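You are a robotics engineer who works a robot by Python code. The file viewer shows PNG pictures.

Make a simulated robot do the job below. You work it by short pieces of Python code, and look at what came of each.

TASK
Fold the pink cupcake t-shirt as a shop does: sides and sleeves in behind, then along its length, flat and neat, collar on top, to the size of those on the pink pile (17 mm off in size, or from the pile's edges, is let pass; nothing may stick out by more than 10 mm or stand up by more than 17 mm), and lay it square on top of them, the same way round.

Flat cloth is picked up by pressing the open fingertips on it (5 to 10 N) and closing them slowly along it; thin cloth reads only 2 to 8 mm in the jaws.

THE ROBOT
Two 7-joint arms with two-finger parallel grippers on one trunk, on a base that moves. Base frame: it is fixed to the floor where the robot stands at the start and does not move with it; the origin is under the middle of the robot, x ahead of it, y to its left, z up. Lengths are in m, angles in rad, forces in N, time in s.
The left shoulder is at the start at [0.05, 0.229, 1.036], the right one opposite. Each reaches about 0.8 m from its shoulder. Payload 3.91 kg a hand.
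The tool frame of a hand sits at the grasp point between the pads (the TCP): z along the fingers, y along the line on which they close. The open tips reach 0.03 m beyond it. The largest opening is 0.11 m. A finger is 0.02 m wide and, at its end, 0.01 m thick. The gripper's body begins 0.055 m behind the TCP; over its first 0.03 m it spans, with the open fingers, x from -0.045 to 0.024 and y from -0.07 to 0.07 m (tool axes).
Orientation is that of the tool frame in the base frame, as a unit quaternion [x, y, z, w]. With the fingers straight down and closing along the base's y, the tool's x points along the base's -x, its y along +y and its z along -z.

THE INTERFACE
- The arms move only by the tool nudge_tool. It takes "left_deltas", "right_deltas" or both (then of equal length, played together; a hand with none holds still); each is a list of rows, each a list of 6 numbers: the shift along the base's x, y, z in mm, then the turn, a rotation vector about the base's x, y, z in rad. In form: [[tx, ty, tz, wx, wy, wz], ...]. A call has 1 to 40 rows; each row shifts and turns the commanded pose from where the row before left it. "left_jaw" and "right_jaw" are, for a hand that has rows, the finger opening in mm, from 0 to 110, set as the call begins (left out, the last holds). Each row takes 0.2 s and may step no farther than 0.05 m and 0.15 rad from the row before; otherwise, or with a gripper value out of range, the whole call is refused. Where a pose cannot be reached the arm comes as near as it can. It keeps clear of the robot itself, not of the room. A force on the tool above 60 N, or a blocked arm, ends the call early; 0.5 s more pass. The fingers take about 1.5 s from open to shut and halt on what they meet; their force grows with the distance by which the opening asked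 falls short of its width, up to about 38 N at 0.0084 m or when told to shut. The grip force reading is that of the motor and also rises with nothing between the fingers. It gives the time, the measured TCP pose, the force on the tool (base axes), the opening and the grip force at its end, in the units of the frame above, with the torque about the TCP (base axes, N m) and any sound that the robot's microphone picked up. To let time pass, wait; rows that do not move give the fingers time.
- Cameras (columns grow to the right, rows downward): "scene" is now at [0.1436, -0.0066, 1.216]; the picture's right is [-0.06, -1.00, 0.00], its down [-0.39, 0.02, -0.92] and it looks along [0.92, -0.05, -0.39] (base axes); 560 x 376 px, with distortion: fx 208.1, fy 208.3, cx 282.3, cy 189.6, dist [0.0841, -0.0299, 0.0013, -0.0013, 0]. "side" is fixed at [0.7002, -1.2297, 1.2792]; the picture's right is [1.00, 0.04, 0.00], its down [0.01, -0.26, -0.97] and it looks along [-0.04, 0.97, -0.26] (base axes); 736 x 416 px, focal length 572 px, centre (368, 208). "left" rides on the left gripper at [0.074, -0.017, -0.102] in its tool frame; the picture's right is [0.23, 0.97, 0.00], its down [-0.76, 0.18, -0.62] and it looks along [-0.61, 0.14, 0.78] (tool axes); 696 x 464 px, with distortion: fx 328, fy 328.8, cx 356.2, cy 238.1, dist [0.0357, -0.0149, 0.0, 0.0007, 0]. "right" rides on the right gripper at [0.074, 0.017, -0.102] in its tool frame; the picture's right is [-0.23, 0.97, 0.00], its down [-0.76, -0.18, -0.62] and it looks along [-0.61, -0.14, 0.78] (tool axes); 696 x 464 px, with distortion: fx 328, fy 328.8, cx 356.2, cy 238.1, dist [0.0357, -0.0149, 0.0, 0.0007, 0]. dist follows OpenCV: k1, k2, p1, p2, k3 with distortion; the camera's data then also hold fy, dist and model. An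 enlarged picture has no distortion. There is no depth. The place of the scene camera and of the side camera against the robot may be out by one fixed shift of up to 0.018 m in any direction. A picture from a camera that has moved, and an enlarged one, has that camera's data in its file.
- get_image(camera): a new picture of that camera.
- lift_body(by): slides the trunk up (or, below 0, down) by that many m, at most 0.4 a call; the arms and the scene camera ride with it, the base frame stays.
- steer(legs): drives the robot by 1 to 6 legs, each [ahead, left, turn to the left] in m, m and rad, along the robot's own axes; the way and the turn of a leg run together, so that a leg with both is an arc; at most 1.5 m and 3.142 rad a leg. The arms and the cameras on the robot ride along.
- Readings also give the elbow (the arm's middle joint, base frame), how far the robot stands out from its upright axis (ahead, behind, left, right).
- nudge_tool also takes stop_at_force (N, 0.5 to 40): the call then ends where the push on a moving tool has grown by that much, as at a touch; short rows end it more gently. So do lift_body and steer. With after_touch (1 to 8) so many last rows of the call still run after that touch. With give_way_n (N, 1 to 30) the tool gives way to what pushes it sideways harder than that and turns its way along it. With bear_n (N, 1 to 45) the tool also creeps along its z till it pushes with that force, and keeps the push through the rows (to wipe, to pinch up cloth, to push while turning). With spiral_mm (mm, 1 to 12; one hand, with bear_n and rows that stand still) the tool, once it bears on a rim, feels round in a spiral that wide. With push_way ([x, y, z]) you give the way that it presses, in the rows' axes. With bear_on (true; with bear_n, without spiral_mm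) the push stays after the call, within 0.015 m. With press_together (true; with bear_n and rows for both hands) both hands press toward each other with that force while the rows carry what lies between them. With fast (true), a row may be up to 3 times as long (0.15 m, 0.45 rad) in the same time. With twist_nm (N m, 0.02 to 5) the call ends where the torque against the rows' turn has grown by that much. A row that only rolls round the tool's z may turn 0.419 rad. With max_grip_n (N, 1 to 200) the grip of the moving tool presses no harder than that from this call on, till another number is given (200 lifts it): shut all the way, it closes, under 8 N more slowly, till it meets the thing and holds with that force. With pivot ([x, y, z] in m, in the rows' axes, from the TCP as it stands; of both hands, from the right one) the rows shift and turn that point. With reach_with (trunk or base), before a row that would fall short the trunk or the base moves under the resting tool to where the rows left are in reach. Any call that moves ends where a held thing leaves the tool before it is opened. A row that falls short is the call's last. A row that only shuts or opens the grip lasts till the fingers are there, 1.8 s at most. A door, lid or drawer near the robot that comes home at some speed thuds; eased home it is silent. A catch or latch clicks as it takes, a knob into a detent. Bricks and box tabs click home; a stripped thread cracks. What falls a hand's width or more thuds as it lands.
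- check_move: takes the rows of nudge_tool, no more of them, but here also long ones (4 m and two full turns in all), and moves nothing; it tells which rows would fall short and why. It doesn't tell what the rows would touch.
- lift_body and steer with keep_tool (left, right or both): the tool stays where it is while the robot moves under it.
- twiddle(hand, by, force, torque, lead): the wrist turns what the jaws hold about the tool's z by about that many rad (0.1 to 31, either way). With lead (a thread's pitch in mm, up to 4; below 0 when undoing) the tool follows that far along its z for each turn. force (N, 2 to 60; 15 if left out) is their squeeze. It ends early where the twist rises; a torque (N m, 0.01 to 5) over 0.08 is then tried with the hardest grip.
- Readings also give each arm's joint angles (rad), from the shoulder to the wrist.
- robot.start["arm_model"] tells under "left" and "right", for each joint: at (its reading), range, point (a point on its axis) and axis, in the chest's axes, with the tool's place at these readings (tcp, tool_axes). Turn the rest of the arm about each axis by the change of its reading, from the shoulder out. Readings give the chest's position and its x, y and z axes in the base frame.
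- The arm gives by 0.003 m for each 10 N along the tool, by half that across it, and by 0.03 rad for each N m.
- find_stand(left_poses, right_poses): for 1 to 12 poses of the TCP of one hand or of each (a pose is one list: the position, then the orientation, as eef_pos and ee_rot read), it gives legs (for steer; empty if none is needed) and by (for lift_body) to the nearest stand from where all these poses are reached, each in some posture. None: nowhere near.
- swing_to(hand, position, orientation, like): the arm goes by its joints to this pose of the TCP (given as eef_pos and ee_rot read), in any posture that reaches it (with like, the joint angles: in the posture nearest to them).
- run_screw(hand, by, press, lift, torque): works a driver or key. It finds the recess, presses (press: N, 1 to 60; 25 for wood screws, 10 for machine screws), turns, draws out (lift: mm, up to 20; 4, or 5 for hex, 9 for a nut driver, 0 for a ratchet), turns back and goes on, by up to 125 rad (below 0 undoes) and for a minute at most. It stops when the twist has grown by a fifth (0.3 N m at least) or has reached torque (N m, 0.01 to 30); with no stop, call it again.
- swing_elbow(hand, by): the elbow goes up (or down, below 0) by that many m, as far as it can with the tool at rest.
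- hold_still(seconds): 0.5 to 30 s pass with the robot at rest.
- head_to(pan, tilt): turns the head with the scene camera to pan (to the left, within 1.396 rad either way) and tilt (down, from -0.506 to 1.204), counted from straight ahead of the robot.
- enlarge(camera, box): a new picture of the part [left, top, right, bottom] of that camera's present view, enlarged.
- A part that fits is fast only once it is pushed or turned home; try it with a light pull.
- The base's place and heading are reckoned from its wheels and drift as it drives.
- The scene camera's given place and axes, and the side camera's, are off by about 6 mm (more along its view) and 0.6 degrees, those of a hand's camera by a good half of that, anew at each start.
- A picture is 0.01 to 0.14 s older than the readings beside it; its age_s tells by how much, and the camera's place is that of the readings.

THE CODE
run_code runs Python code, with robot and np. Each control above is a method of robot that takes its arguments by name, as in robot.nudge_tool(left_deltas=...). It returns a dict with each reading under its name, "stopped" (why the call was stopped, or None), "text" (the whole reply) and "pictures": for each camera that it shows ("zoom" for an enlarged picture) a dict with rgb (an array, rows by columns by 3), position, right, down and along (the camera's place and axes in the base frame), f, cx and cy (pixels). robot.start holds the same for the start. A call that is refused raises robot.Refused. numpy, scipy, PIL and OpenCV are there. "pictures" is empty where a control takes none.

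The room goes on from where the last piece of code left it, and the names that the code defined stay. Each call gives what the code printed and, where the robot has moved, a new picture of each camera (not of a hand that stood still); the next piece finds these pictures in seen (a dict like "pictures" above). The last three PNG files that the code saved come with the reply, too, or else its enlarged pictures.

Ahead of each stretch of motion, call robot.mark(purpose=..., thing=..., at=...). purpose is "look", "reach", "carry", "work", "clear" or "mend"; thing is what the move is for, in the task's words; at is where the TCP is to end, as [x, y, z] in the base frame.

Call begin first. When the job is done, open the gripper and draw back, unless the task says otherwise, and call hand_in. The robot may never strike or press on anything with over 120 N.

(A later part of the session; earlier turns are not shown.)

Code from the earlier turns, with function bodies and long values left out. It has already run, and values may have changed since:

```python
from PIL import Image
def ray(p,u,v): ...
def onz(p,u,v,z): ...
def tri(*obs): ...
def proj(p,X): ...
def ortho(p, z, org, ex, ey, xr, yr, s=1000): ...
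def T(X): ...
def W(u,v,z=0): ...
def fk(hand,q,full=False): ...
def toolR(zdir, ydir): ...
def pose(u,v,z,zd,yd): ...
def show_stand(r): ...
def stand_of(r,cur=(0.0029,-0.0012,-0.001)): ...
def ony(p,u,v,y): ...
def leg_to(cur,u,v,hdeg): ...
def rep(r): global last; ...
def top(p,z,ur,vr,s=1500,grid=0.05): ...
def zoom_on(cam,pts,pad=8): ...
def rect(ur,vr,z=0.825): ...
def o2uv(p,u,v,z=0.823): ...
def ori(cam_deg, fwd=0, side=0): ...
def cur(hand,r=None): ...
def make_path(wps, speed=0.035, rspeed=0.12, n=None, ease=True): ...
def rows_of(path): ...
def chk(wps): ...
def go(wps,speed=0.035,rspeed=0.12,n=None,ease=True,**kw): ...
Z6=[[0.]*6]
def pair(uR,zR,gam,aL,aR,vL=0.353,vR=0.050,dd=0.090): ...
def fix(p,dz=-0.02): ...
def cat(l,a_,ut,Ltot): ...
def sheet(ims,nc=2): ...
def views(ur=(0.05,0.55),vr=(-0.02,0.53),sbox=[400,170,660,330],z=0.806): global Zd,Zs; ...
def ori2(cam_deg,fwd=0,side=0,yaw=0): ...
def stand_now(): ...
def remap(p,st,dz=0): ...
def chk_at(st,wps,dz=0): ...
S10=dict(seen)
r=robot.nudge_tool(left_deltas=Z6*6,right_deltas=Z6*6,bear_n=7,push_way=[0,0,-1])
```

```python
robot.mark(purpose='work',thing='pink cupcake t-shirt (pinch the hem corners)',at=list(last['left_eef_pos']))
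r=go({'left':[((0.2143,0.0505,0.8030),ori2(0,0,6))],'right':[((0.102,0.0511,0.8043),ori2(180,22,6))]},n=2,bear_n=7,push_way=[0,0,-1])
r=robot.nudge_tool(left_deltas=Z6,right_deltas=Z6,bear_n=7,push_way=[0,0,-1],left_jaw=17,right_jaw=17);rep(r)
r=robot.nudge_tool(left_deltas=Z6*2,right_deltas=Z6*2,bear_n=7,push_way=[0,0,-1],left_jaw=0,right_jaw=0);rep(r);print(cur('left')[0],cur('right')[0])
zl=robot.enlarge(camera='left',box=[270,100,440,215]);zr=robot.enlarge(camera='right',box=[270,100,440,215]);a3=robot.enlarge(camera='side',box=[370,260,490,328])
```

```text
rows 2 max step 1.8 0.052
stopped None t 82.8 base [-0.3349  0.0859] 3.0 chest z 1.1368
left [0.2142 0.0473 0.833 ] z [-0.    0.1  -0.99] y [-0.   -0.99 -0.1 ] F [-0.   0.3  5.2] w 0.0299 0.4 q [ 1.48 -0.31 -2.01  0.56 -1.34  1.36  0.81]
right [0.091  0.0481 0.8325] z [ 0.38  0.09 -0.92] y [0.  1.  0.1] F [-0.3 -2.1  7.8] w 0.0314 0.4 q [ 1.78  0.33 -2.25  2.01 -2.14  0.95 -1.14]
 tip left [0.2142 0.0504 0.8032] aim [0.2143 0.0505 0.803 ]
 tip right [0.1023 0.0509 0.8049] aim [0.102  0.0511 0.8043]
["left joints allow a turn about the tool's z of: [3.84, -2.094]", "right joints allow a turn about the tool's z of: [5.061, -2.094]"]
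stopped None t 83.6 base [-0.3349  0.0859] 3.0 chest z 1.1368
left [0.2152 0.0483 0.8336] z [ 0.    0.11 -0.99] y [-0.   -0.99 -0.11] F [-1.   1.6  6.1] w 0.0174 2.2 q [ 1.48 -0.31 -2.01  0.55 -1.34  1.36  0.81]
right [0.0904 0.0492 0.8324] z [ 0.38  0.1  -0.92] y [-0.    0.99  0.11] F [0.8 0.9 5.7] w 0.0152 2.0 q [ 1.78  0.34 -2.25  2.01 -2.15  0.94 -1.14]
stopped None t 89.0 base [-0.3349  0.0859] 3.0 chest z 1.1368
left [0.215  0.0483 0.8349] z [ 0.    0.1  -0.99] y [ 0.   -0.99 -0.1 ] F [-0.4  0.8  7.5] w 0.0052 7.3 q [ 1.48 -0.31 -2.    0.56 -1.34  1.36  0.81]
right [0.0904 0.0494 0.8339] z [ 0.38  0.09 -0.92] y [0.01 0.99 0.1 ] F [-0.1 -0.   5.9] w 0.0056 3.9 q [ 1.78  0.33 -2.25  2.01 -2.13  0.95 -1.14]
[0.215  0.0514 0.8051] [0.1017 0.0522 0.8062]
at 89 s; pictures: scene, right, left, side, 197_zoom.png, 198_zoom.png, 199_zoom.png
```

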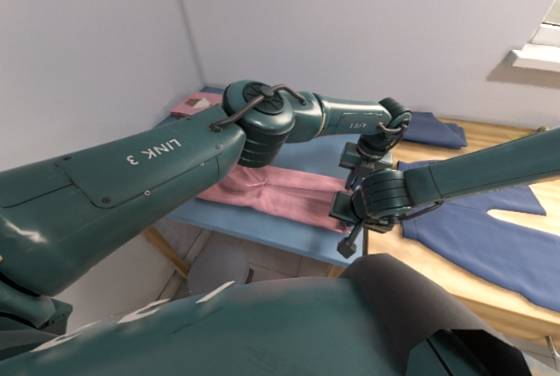

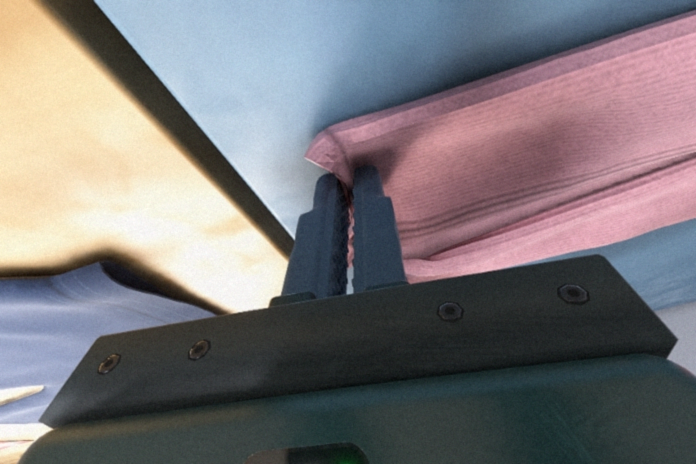

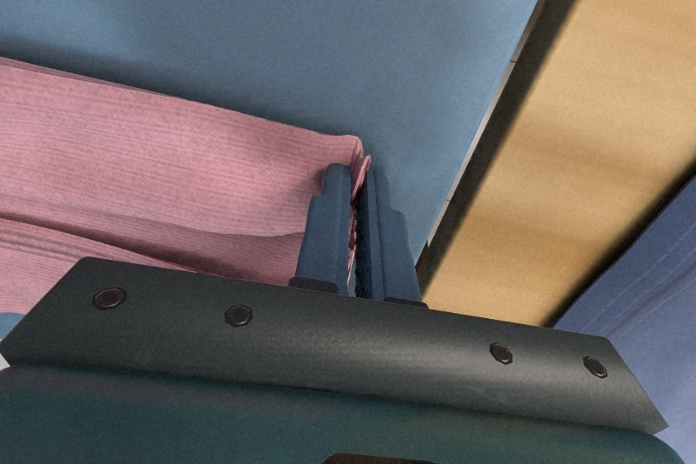

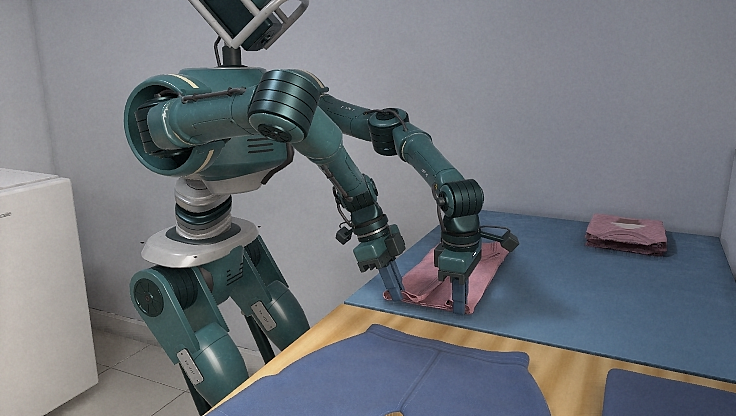

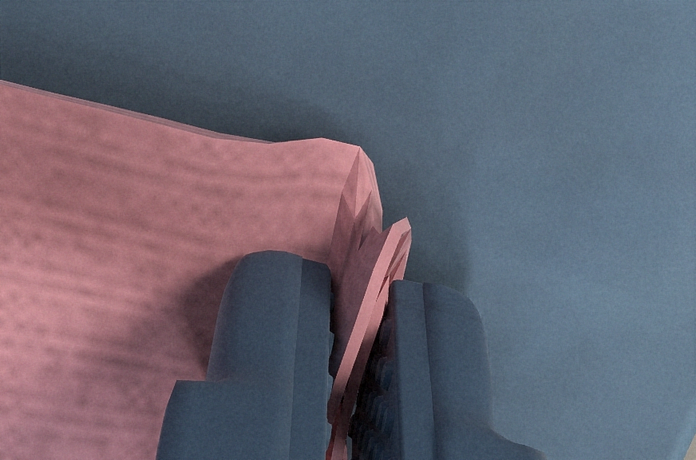

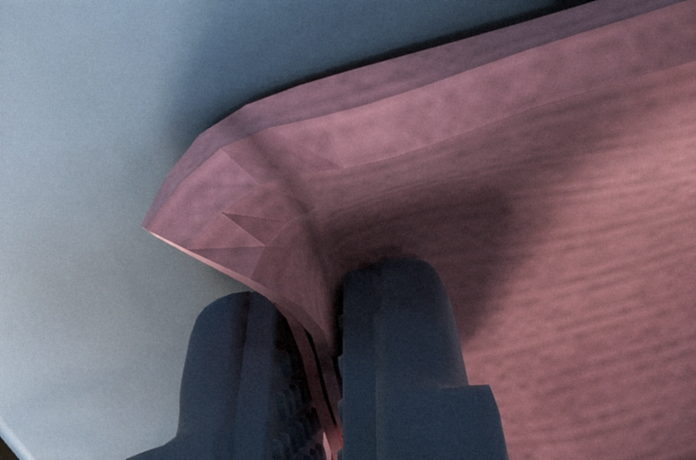

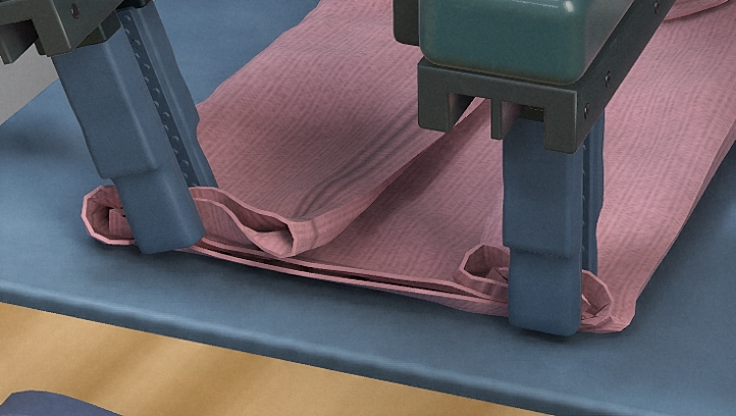

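```python
robot.mark(purpose='work',thing='pink cupcake t-shirt (fold the hem up to the collar)',at=list(W(0.21,0.44,0.855)))
r=go({'left':[((0.215,0.055,0.818),ori2(0,0,5)),((0.215,0.085,0.868),ori2(0,0,2))],'right':[((0.1017,0.056,0.819),ori2(180,22,5)),((0.1017,0.086,0.869),ori2(180,22,2))]},n=6,left_jaw=0,right_jaw=0)
zl=robot.enlarge(camera='left',box=[230,80,480,250]);zr=robot.enlarge(camera='right',box=[230,80,480,250]);a3=robot.enlarge(camera='side',box=[370,230,510,320])
```

```text
rows 6 max step 17.9 0.016
stopped None t 90.8 base [-0.3349  0.0859] 3.0 chest z 1.1368
left [0.2146 0.0836 0.8946] z [-0.01  0.04 -1.  ] y [-0.   -1.   -0.04] F [-0.3  0.7  0.4] w 0.005 6.6 q [ 1.64 -0.08 -1.94  0.9  -1.3   1.36  0.88]
right [0.0905 0.0841 0.8937] z [ 0.37  0.04 -0.93] y [-0.    1.    0.04] F [-0.1 -0.  -0.3] w 0.0032 38.1 q [ 1.9   0.24 -2.13  1.98 -1.88  1.06 -1.24]
 tip left [0.2145 0.0847 0.8646] aim [0.215 0.085 0.868]
 tip right [0.1017 0.0853 0.8659] aim [0.1017 0.086  0.869 ]
["left joints allow a turn about the tool's z of: [3.84, -2.094]", "right joints allow a turn about the tool's z of: [5.061, -1.745]"]
at 91 s; pictures: scene, right, left, side, 202_zoom.png, 203_zoom.png, 204_zoom.png
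```

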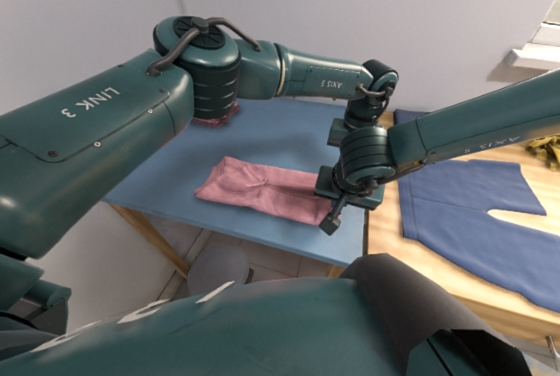

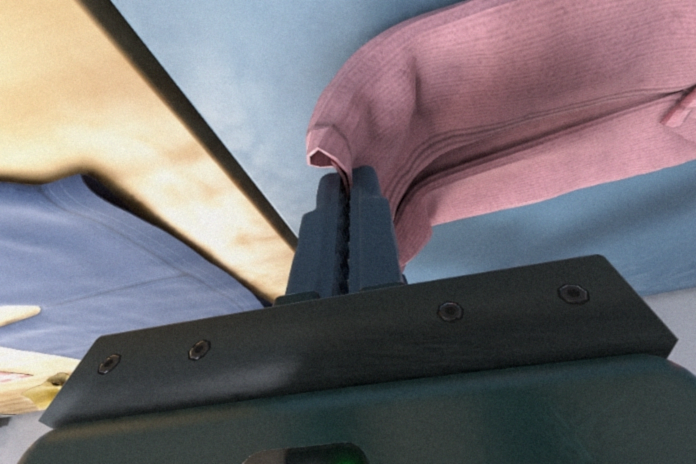

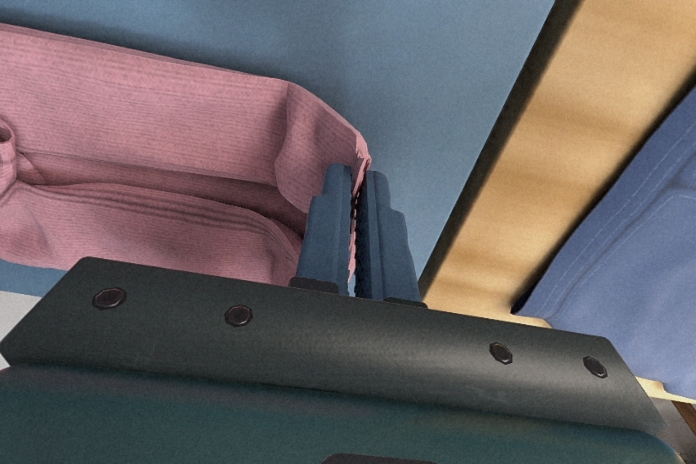

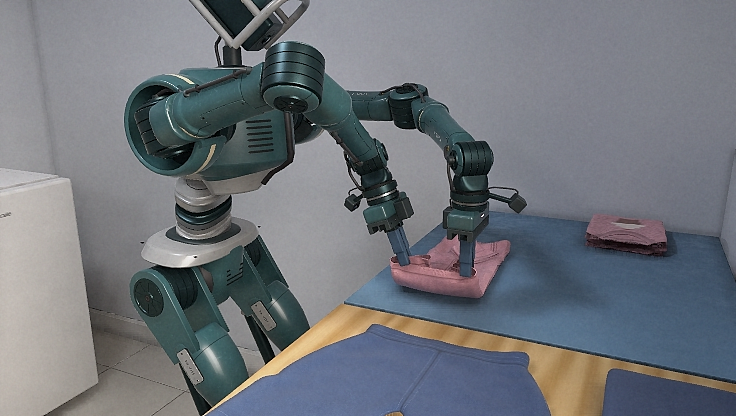

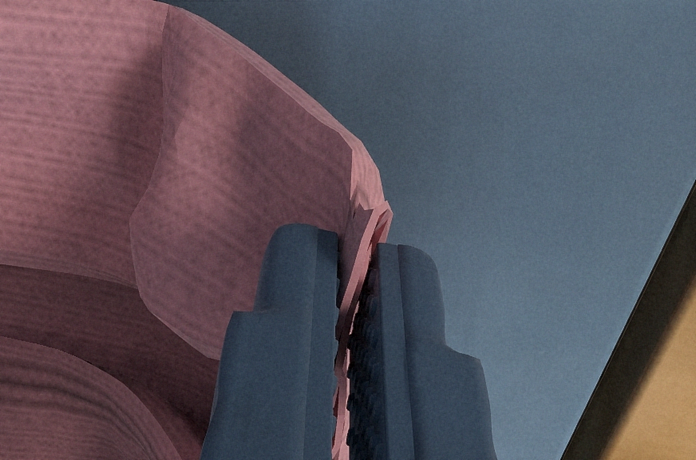

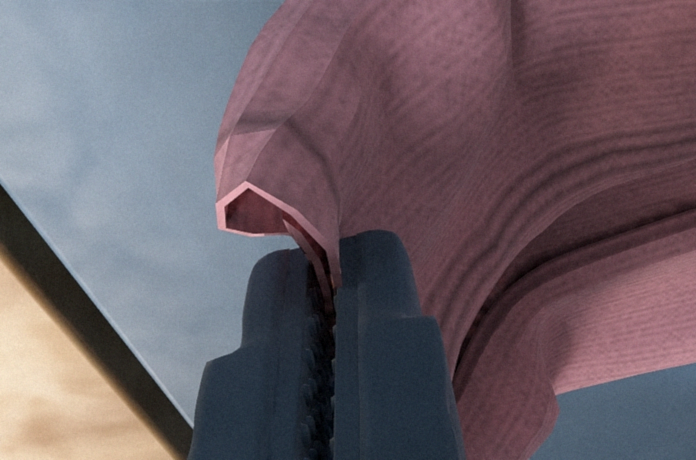

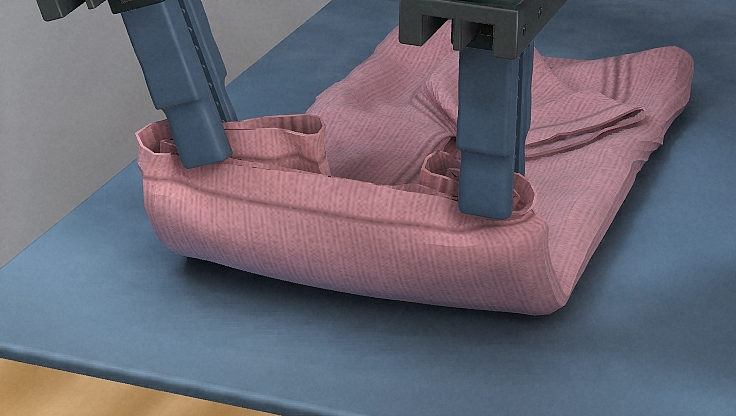

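```python
r=go({'left':[((0.215,0.125,0.922),ori2(0,0,0)),((0.215,0.175,0.960),ori2(0,0,0))],'right':[((0.1017,0.125,0.923),ori2(180,22,0)),((0.1017,0.175,0.961),ori2(180,22,0))]},speed=0.025)
if min(r['left_grip_width'],r['right_grip_width'])>0.002:
    r=robot.steer(legs=[[0.0,0.165,0.0]]);rep(r);print(cur('left')[0],cur('right')[0]);print(r['text'].split('head pan')[1])
a3=robot.enlarge(camera='side',box=[380,170,590,310])
```

```text
rows 8 max step 22.1 0.012
stopped None t 93.0 base [-0.3349  0.0859] 3.0 chest z 1.1365
left [0.2147 0.1749 0.9905] z [ 0.  0. -1.] y [ 0. -1.  0.] F [0.2 0.5 0.2] w 0.005 6.0 q [ 1.83  0.23 -1.87  1.17 -1.25  1.46  0.83]
right [0.0905 0.175  0.9882] z [ 0.38 -0.01 -0.93] y [ 0.  1. -0.] F [ 0.1 -0.3 -0.2] w 0.0032 38.2 q [ 2.02  0.   -1.92  1.71 -1.55  1.25 -1.4 ]
 tip left [0.2147 0.1749 0.9605] aim [0.215 0.175 0.96 ]
 tip right [0.1018 0.1748 0.9604] aim [0.1017 0.175  0.961 ]
["left joints allow a turn about the tool's z of: [3.84, -2.269]", "right joints allow a turn about the tool's z of: [4.363, -1.571]"]
stopped None t 95.3 base [-0.3393  0.2496] 3.0 chest z 1.1365
left [0.2058 0.3408 0.99  ] z [ 0.  0. -1.] y [ 0. -1.  0.] F [-0.1  0.5  0. ] w 0.005 5.7 q [ 1.83  0.22 -1.87  1.17 -1.25  1.46  0.83]
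right [0.0815 0.3399 0.9882] z [ 0.38 -0.   -0.93] y [-0.    1.   -0.01] F [ 0.2 -0.1 -0.4] w 0.0032 37.7 q [ 2.02  0.   -1.92  1.72 -1.55  1.25 -1.4 ]
[0.2058 0.3408 0.96  ] [0.0928 0.3398 0.9604]
, tilt: [0.25, 0.852]
at 95 s; pictures: scene, right, left, side, 208_zoom.png
```

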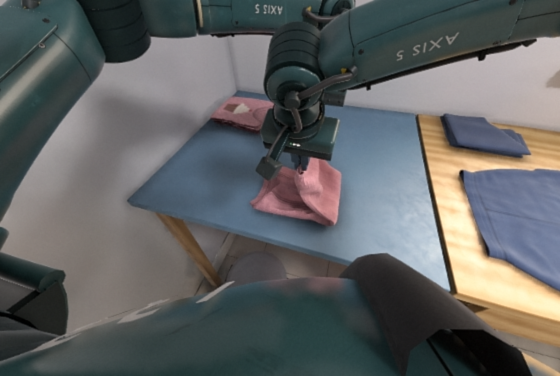

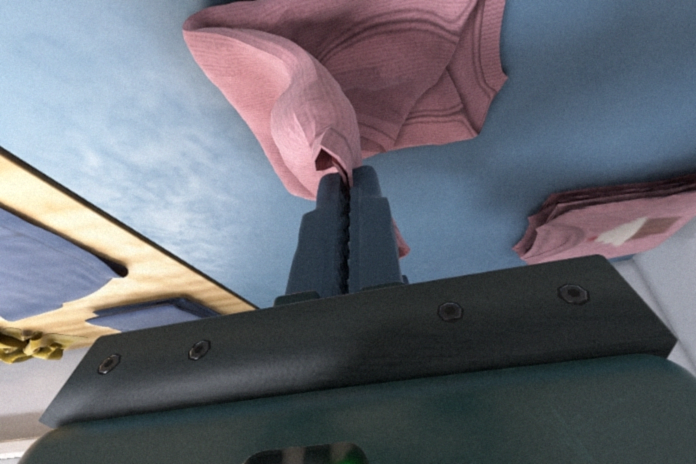

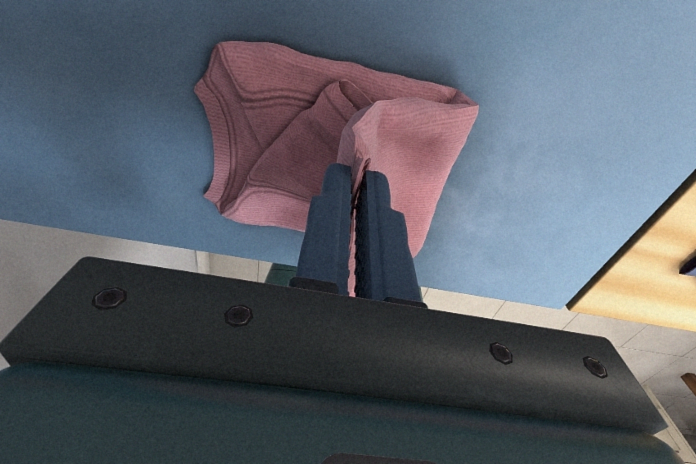

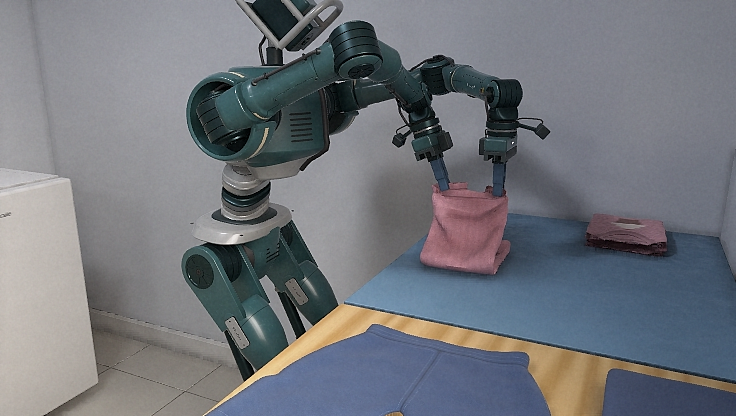

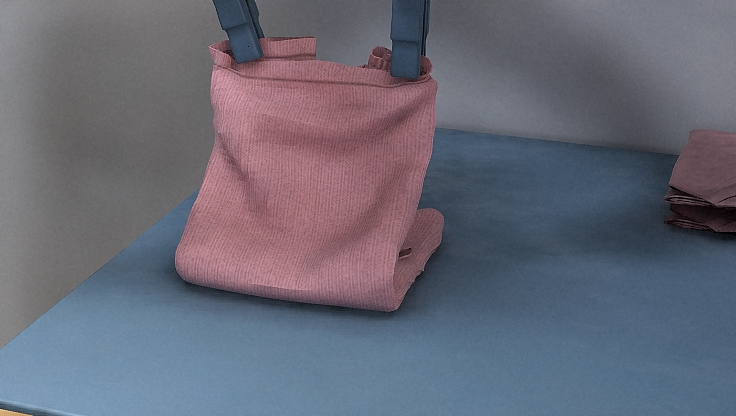

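```python
S11=dict(seen)
Zs=zoom_on('scene',rect((0.02,0.27),(0.2,0.5),0.82),2)
sheet([top(S11['left'],0.808,(0.0,0.3),(0.18,0.52),2000,0.02),top(S11['right'],0.808,(0.0,0.3),(0.18,0.52),2000,0.02),top(fix(Zs),0.808,(0.0,0.3),(0.18,0.52),2000,0.02),top(fix(a3['pictures']['zoom']),0.808,(0.0,0.3),(0.18,0.52),2000,0.02)]).save('t1.png')
```

```text
at 96 s; pictures: t1.png
```

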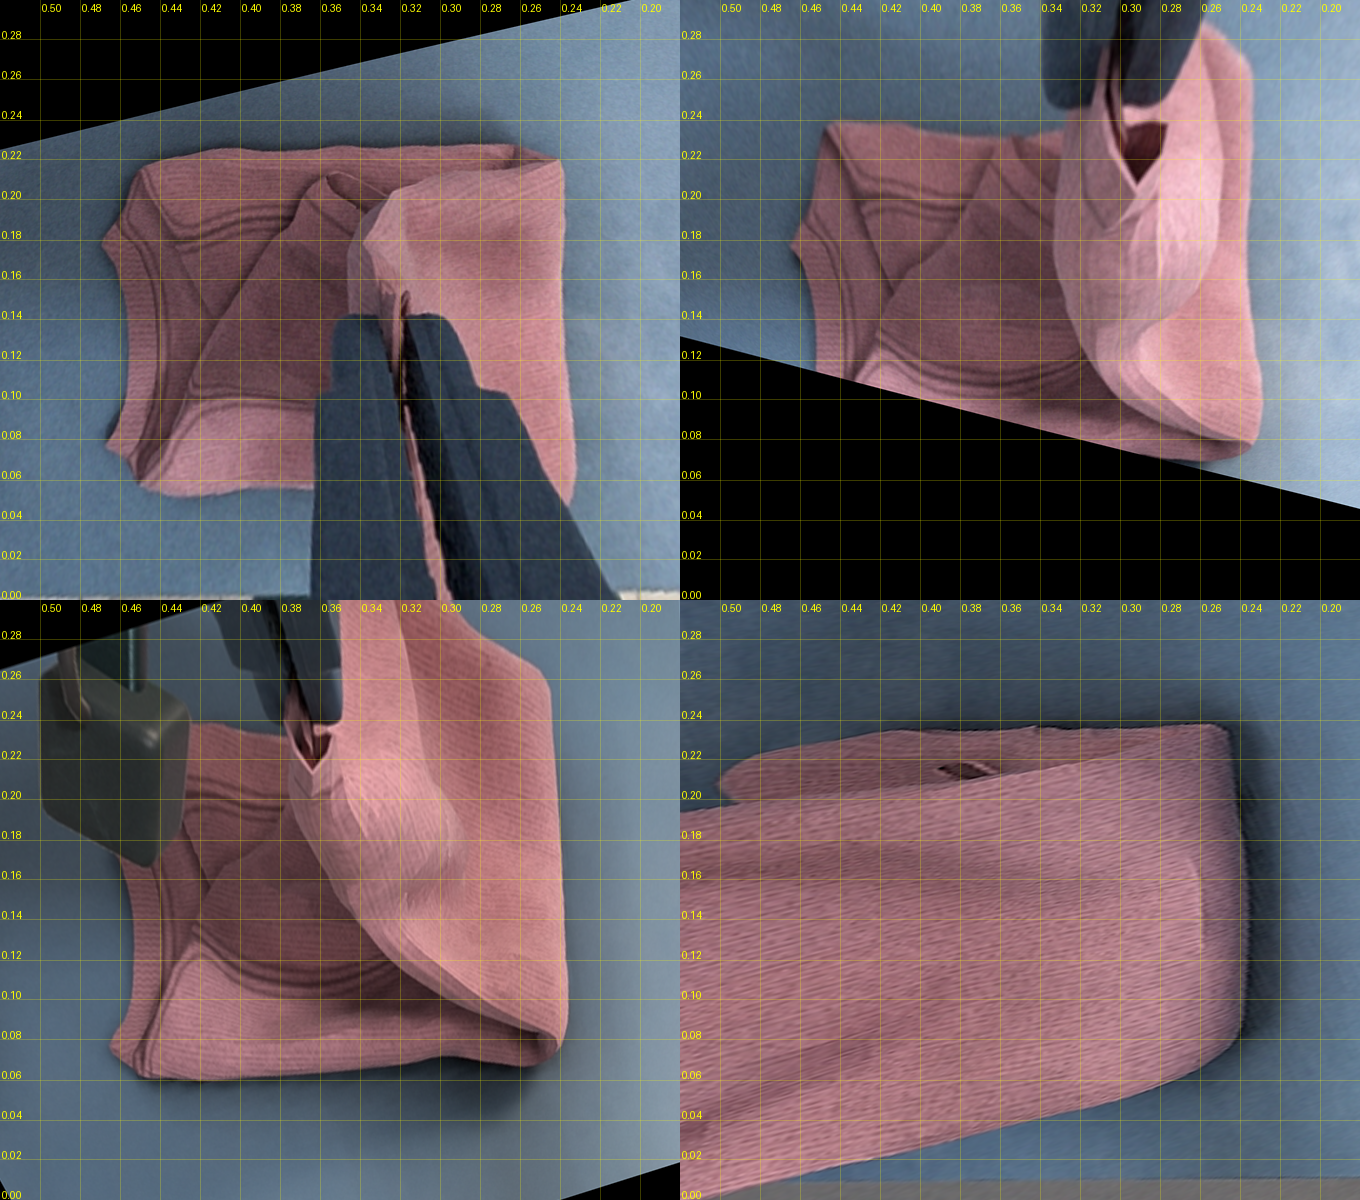

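```python
w={'left':[((0.206,0.385,0.905),ori2(0,0,0)),((0.207,0.420,0.856),ori2(0,0,0)),((0.207,0.441,0.829),ori2(0,0,0))],
   'right':[((0.094,0.385,0.906),ori2(180,22,2)),((0.095,0.420,0.858),ori2(180,22,3)),((0.095,0.441,0.833),ori2(180,22,4))]}
r=go(w,speed=0.02)
Zs=zoom_on('scene',rect((0.02,0.27),(0.2,0.5),0.83),2);Zd=robot.enlarge(camera='side',box=[400,205,540,290])['pictures']['zoom']
Ln=robot.get_image(camera='left')['pictures']['left'];Rn=robot.get_image(camera='right')['pictures']['right']
sheet([top(p,0.815,(0.0,0.3),(0.18,0.52),2000,0.02) for p in (Ln,Rn,fix(Zs),fix(Zd))]).save('t1.png');Image.fromarray(Zd['rgb']).save('t2.png');Image.fromarray(Zs['rgb']).save('t3.png')
```

```text
rows 11 max step 18.2 0.01
stopped None t 98.2 base [-0.3393  0.25  ] 3.0 chest z 1.1365
left [0.2064 0.4413 0.8589] z [ 0. -0. -1.] y [ 0.01 -1.    0.  ] F [-0.   0.5  0.5] w 0.005 6.3 q [ 1.62  0.44 -1.97  1.24 -1.39  1.23  0.71]
right [0.083  0.4395 0.8611] z [ 0.38  0.07 -0.92] y [-0.    1.    0.07] F [ 0.1 -0.2 -0.1] w 0.0032 37.9 q [ 1.68 -0.31 -2.02  1.32 -1.77  1.12 -1.33]
 tip left [0.2065 0.4413 0.8289] aim [0.207 0.441 0.829]
 tip right [0.0942 0.4415 0.8334] aim [0.095 0.441 0.833]
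["left joints allow a turn about the tool's z of: [3.665, -2.269]", "right joints allow a turn about the tool's z of: [4.887, -1.571]"]
at 98 s; pictures: scene, right, left, side, t1.png, t2.png, t3.png
```

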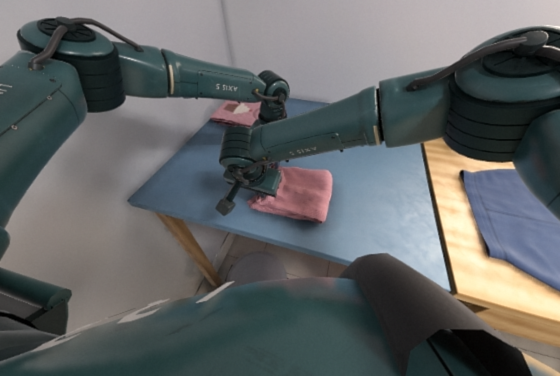

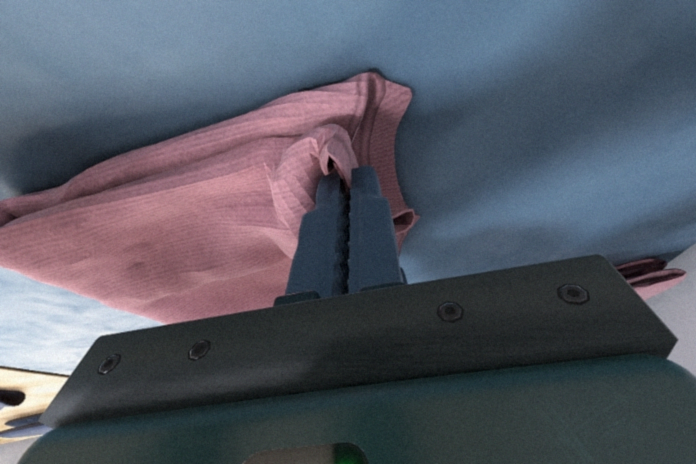

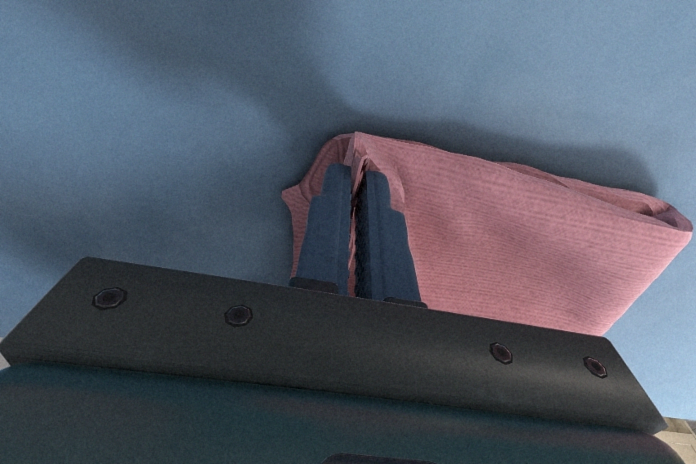

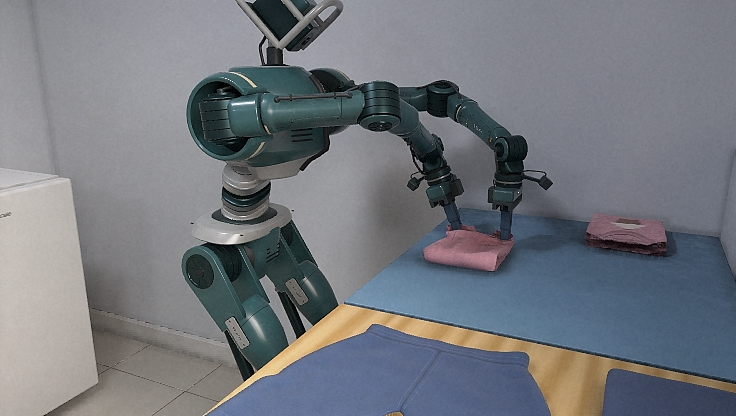

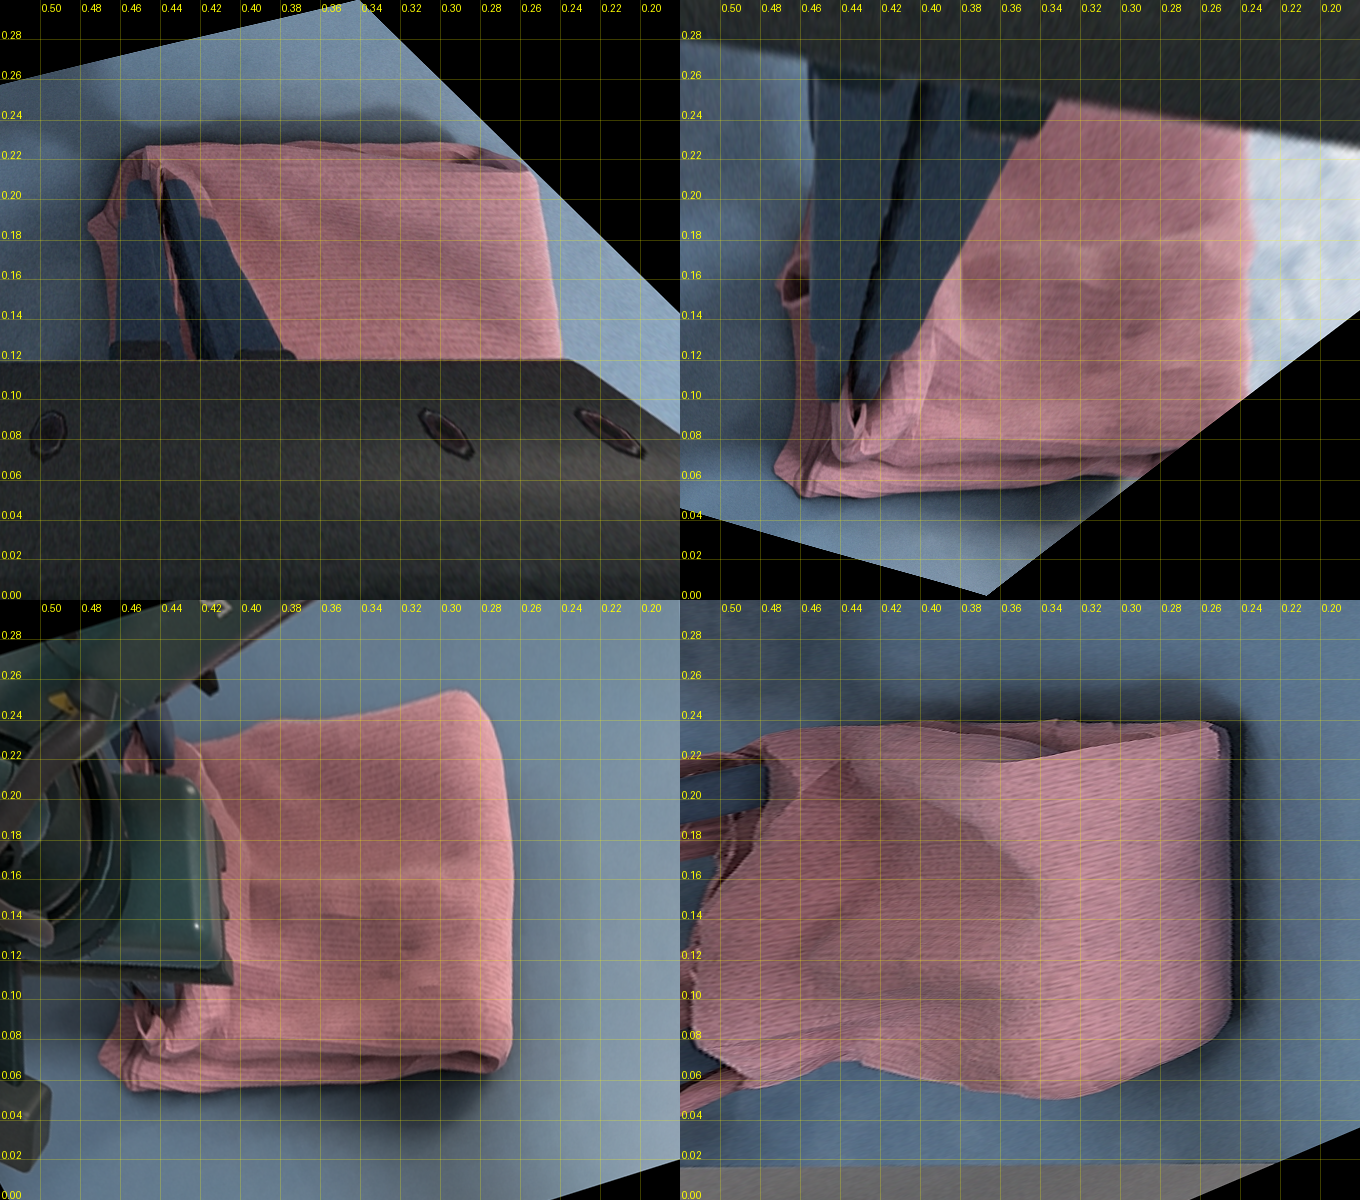

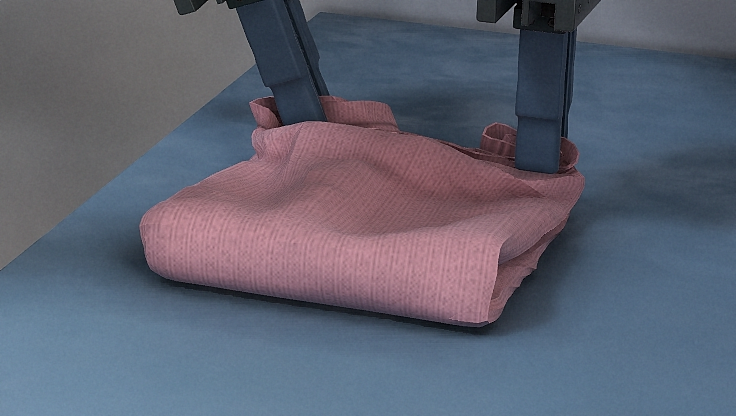

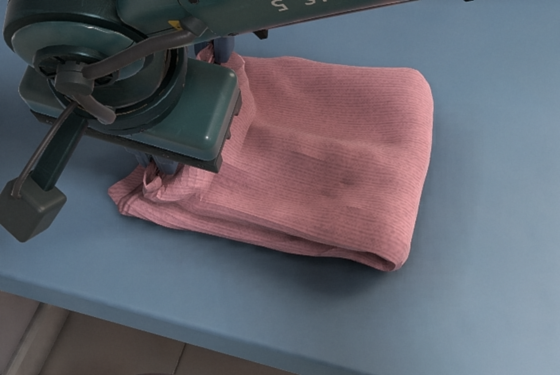

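```python
robot.mark(purpose='clear',thing='pink cupcake t-shirt (let go of the hem)',at=list(W(0.207,0.49,0.89)))
r=go({'left':[((0.208,0.452,0.825),ori2(0,0,0))],'right':[((0.091,0.452,0.829),ori2(180,22,6))]},n=3,left_jaw=28,right_jaw=28)
r=go({'left':[((0.208,0.472,0.825),ori2(0,0,0)),((0.208,0.487,0.832),ori2(0,0,0)),((0.208,0.492,0.862),ori2(0,0,0))],'right':[((0.090,0.472,0.828),ori2(180,22,9)),((0.090,0.487,0.835),ori2(180,22,12)),((0.090,0.490,0.865),ori2(180,22,12))]},n=7)
Zs=zoom_on('scene',rect((0.02,0.27),(0.2,0.5),0.83),2);Zd=robot.enlarge(camera='side',box=[400,205,540,290])['pictures']['zoom']
```

```text
rows 3 max step 3.8 0.012
stopped None t 99.3 base [-0.3393  0.25  ] 3.0 chest z 1.1357
left [0.2084 0.4526 0.8558] z [ 0. -0. -1.] y [-0. -1.  0.] F [-0.2  0.8  0.4] w 0.0279 0.1 q [ 1.62  0.45 -1.97  1.23 -1.4   1.23  0.68]
right [0.0808 0.4495 0.8558] z [ 0.38  0.1  -0.92] y [0.01 0.99 0.11] F [ 0.  -0.3 -0.1] w 0.0282 0.1 q [ 1.61 -0.3  -1.97  1.31 -1.85  1.14 -1.32]
 tip left [0.2084 0.4525 0.8258] aim [0.208 0.452 0.825]
 tip right [0.0921 0.4524 0.8282] aim [0.091 0.452 0.829]
["left joints allow a turn about the tool's z of: [3.665, -2.443]", "right joints allow a turn about the tool's z of: [4.887, -1.745]"]
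rows 7 max step 13.4 0.037
stopped None t 101.1 base [-0.3393  0.25  ] 3.0 chest z 1.1356
left [0.2081 0.4917 0.891 ] z [-0.    0.01 -1.  ] y [-0.   -1.   -0.01] F [-0.   0.5  0.3] w 0.0279 0.1 q [ 1.68  0.55 -1.95  1.26 -1.38  1.3   0.61]
right [0.078  0.4839 0.8926] z [ 0.37  0.19 -0.91] y [-0.    0.98  0.2 ] F [-0.   0.1 -0.1] w 0.0282 0.0 q [ 1.65 -0.33 -1.89  1.26 -1.83  1.12 -1.32]
 tip left [0.2081 0.492  0.861 ] aim [0.208 0.492 0.862]
 tip right [0.0892 0.4897 0.8654] aim [0.09  0.49  0.865]
["left joints allow a turn about the tool's z of: [3.491, -2.443]", "right joints allow a turn about the tool's z of: [4.712, -1.571]"]
at 101 s; pictures: scene, right, left, side, 222_zoom.png, 223_zoom.png
```

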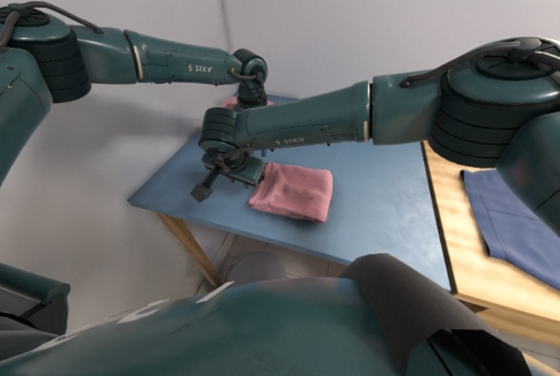

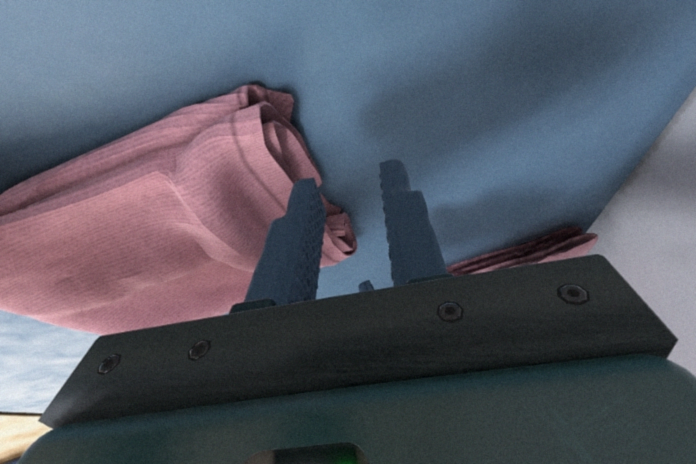

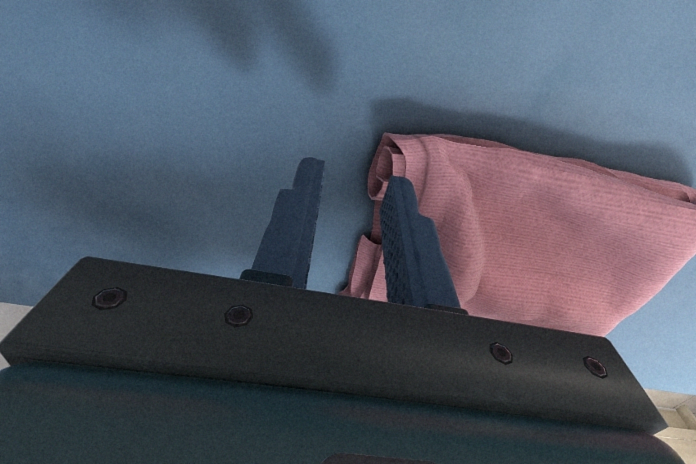

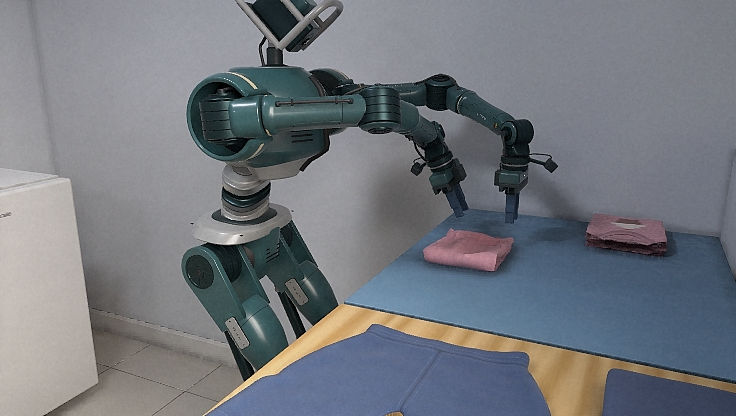

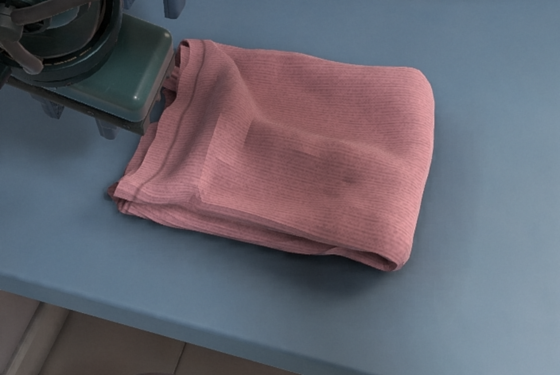

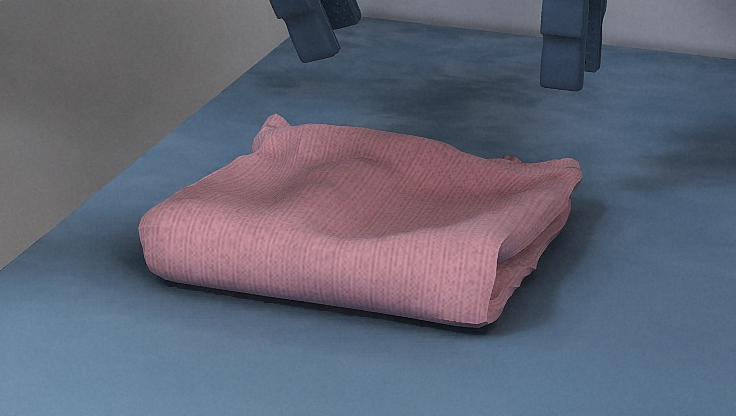

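```python
S12=dict(seen)
def fingertip(h_,sgn,r=None,out=0.01):
    r=r or last;tip,Rr=cur(h_,r);return W(*tip)+Rr.apply([0,sgn*(r[h_+'_grip_width']/2+out),0])
print('L',proj(fix(Zd),fingertip('left',1)),'R',proj(fix(Zd),fingertip('right',-1)))
print('scene R',proj(fix(Zs),fingertip('right',-1,out=0.005)),proj(fix(Zs),fingertip('right',1,out=0.005)),'L',proj(fix(Zs),fingertip('left',1,out=0.005)))
for nm,obs in [('fold far top',[(fix(Zs),420,70),(fix(Zd),503,238)]),('fold near top',[(fix(Zs),400,255),(fix(Zd),145,215)]),('hem far',[(fix(Zs),200,40),(fix(Zd),575,160)]),('hem near',[(fix(Zs),122,185),(fix(Zd),275,116)])]:
    x,res=tri(*obs);print(nm,T(x),np.round(res,4))
a1=robot.enlarge(camera='left',box=[330,110,696,354]);a2=robot.enlarge(camera='right',box=[0,70,380,324])
```

```text
L [[536.5519  89.3983]] R [[307.9015  63.3222]]
scene R [[109.7576 124.3298]] [[ 56.2402 103.8831]] L [[171.2513  13.7321]]
fold far top [0.2319 0.2859 0.8401] [0.0042 0.0042]
fold near top [0.0687 0.2708 0.8328] [0.003 0.003]
hem far [0.2286 0.4596 0.8259] [0.0038 0.0038]
hem near [0.0715 0.4595 0.8288] [0.0038 0.0038]
at 101 s; pictures: 225_zoom.png, 226_zoom.png
```

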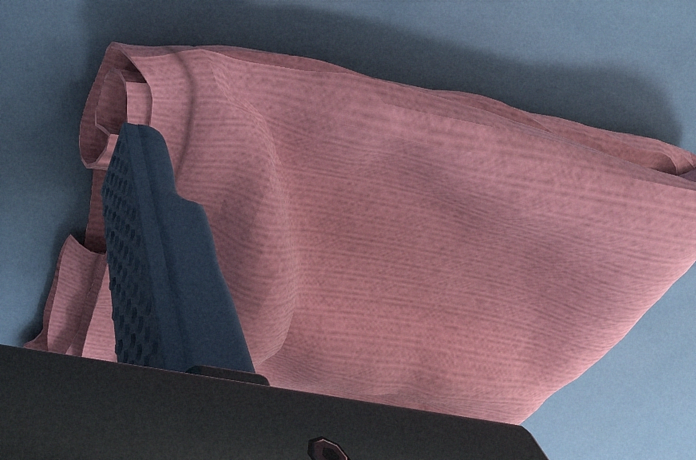

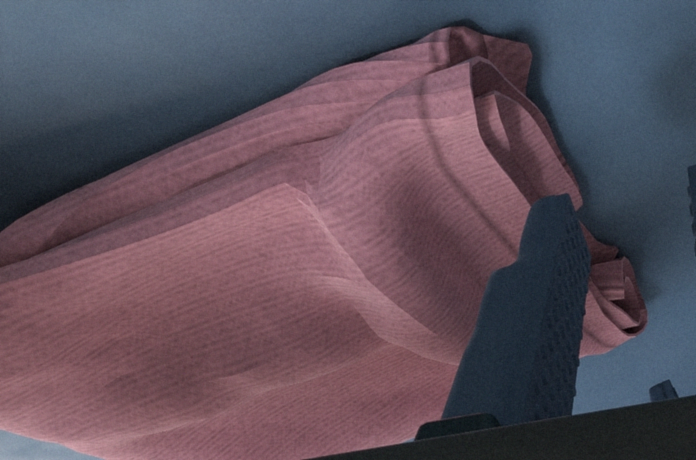

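```python
robot.mark(purpose='work',thing='pink cupcake t-shirt (press the fold flat)',at=list(W(0.208,0.265,0.84)))
r=go({'left':[((0.208,0.42,0.882),ori2(0,0,0)),((0.210,0.29,0.872),ori2(0,0,0)),((0.211,0.268,0.85),ori2(0,0,0)),((0.211,0.266,0.815),ori2(0,0,0))],
      'right':[((0.090,0.42,0.884),ori2(180,21,6)),((0.091,0.288,0.874),ori2(180,20,0)),((0.092,0.265,0.85),ori2(180,20,0)),((0.092,0.263,0.817),ori2(180,20,0))]},speed=0.03,left_jaw=3,right_jaw=3)
r=robot.nudge_tool(left_deltas=Z6*6,right_deltas=Z6*6,bear_n=12,push_way=[0,0,-1]);rep(r);print(cur('left')[0],cur('right')[0])
a1=robot.enlarge(camera='left',box=[180,60,560,314]);a2=robot.enlarge(camera='right',box=[180,60,560,314]);Zd=robot.enlarge(camera='side',box=[400,205,540,290])['pictures']['zoom']
```

```text
rows 12 max step 28.8 0.037
stopped None t 103.9 base [-0.3393  0.25  ] 3.0 chest z 1.1364
left [0.211  0.2658 0.8446] z [ 0. -0. -1.] y [-0. -1.  0.] F [-0.1  0.7  0.8] w 0.0039 0.1 q [ 1.54 -0.04 -1.93  0.89 -1.37  1.27  0.84]
right [0.082  0.2632 0.8447] z [ 0.34  0.01 -0.94] y [-0.    1.    0.01] F [-0.   0.1  0.6] w 0.0023 0.1 q [ 1.69  0.2  -2.07  1.86 -1.97  1.15 -1.28]
 tip left [0.211  0.2657 0.8146] aim [0.211 0.266 0.815]
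 tip right [0.0922 0.2633 0.8165] aim [0.092 0.263 0.817]
["left joints allow a turn about the tool's z of: [3.84, -2.094]", "right joints allow a turn about the tool's z of: [5.061, -1.92]"]
stopped None t 105.4 base [-0.3393  0.25  ] 3.0 chest z 1.1365
left [0.2106 0.2663 0.8388] z [ 0.  0. -1.] y [-0. -1. -0.] F [-0.9  2.  10.3] w 0.0041 0.5 q [ 1.52 -0.04 -1.93  0.87 -1.38  1.26  0.84]
right [0.0823 0.2634 0.8358] z [ 0.35  0.01 -0.94] y [-0.    1.    0.01] F [-1.  -1.4 13.5] w 0.0022 0.0 q [ 1.67  0.2  -2.08  1.85 -2.    1.14 -1.27]
[0.2107 0.2664 0.8088] [0.0927 0.2637 0.8077]
at 105 s; pictures: scene, right, left, side, 229_zoom.png, 230_zoom.png, 231_zoom.png
```

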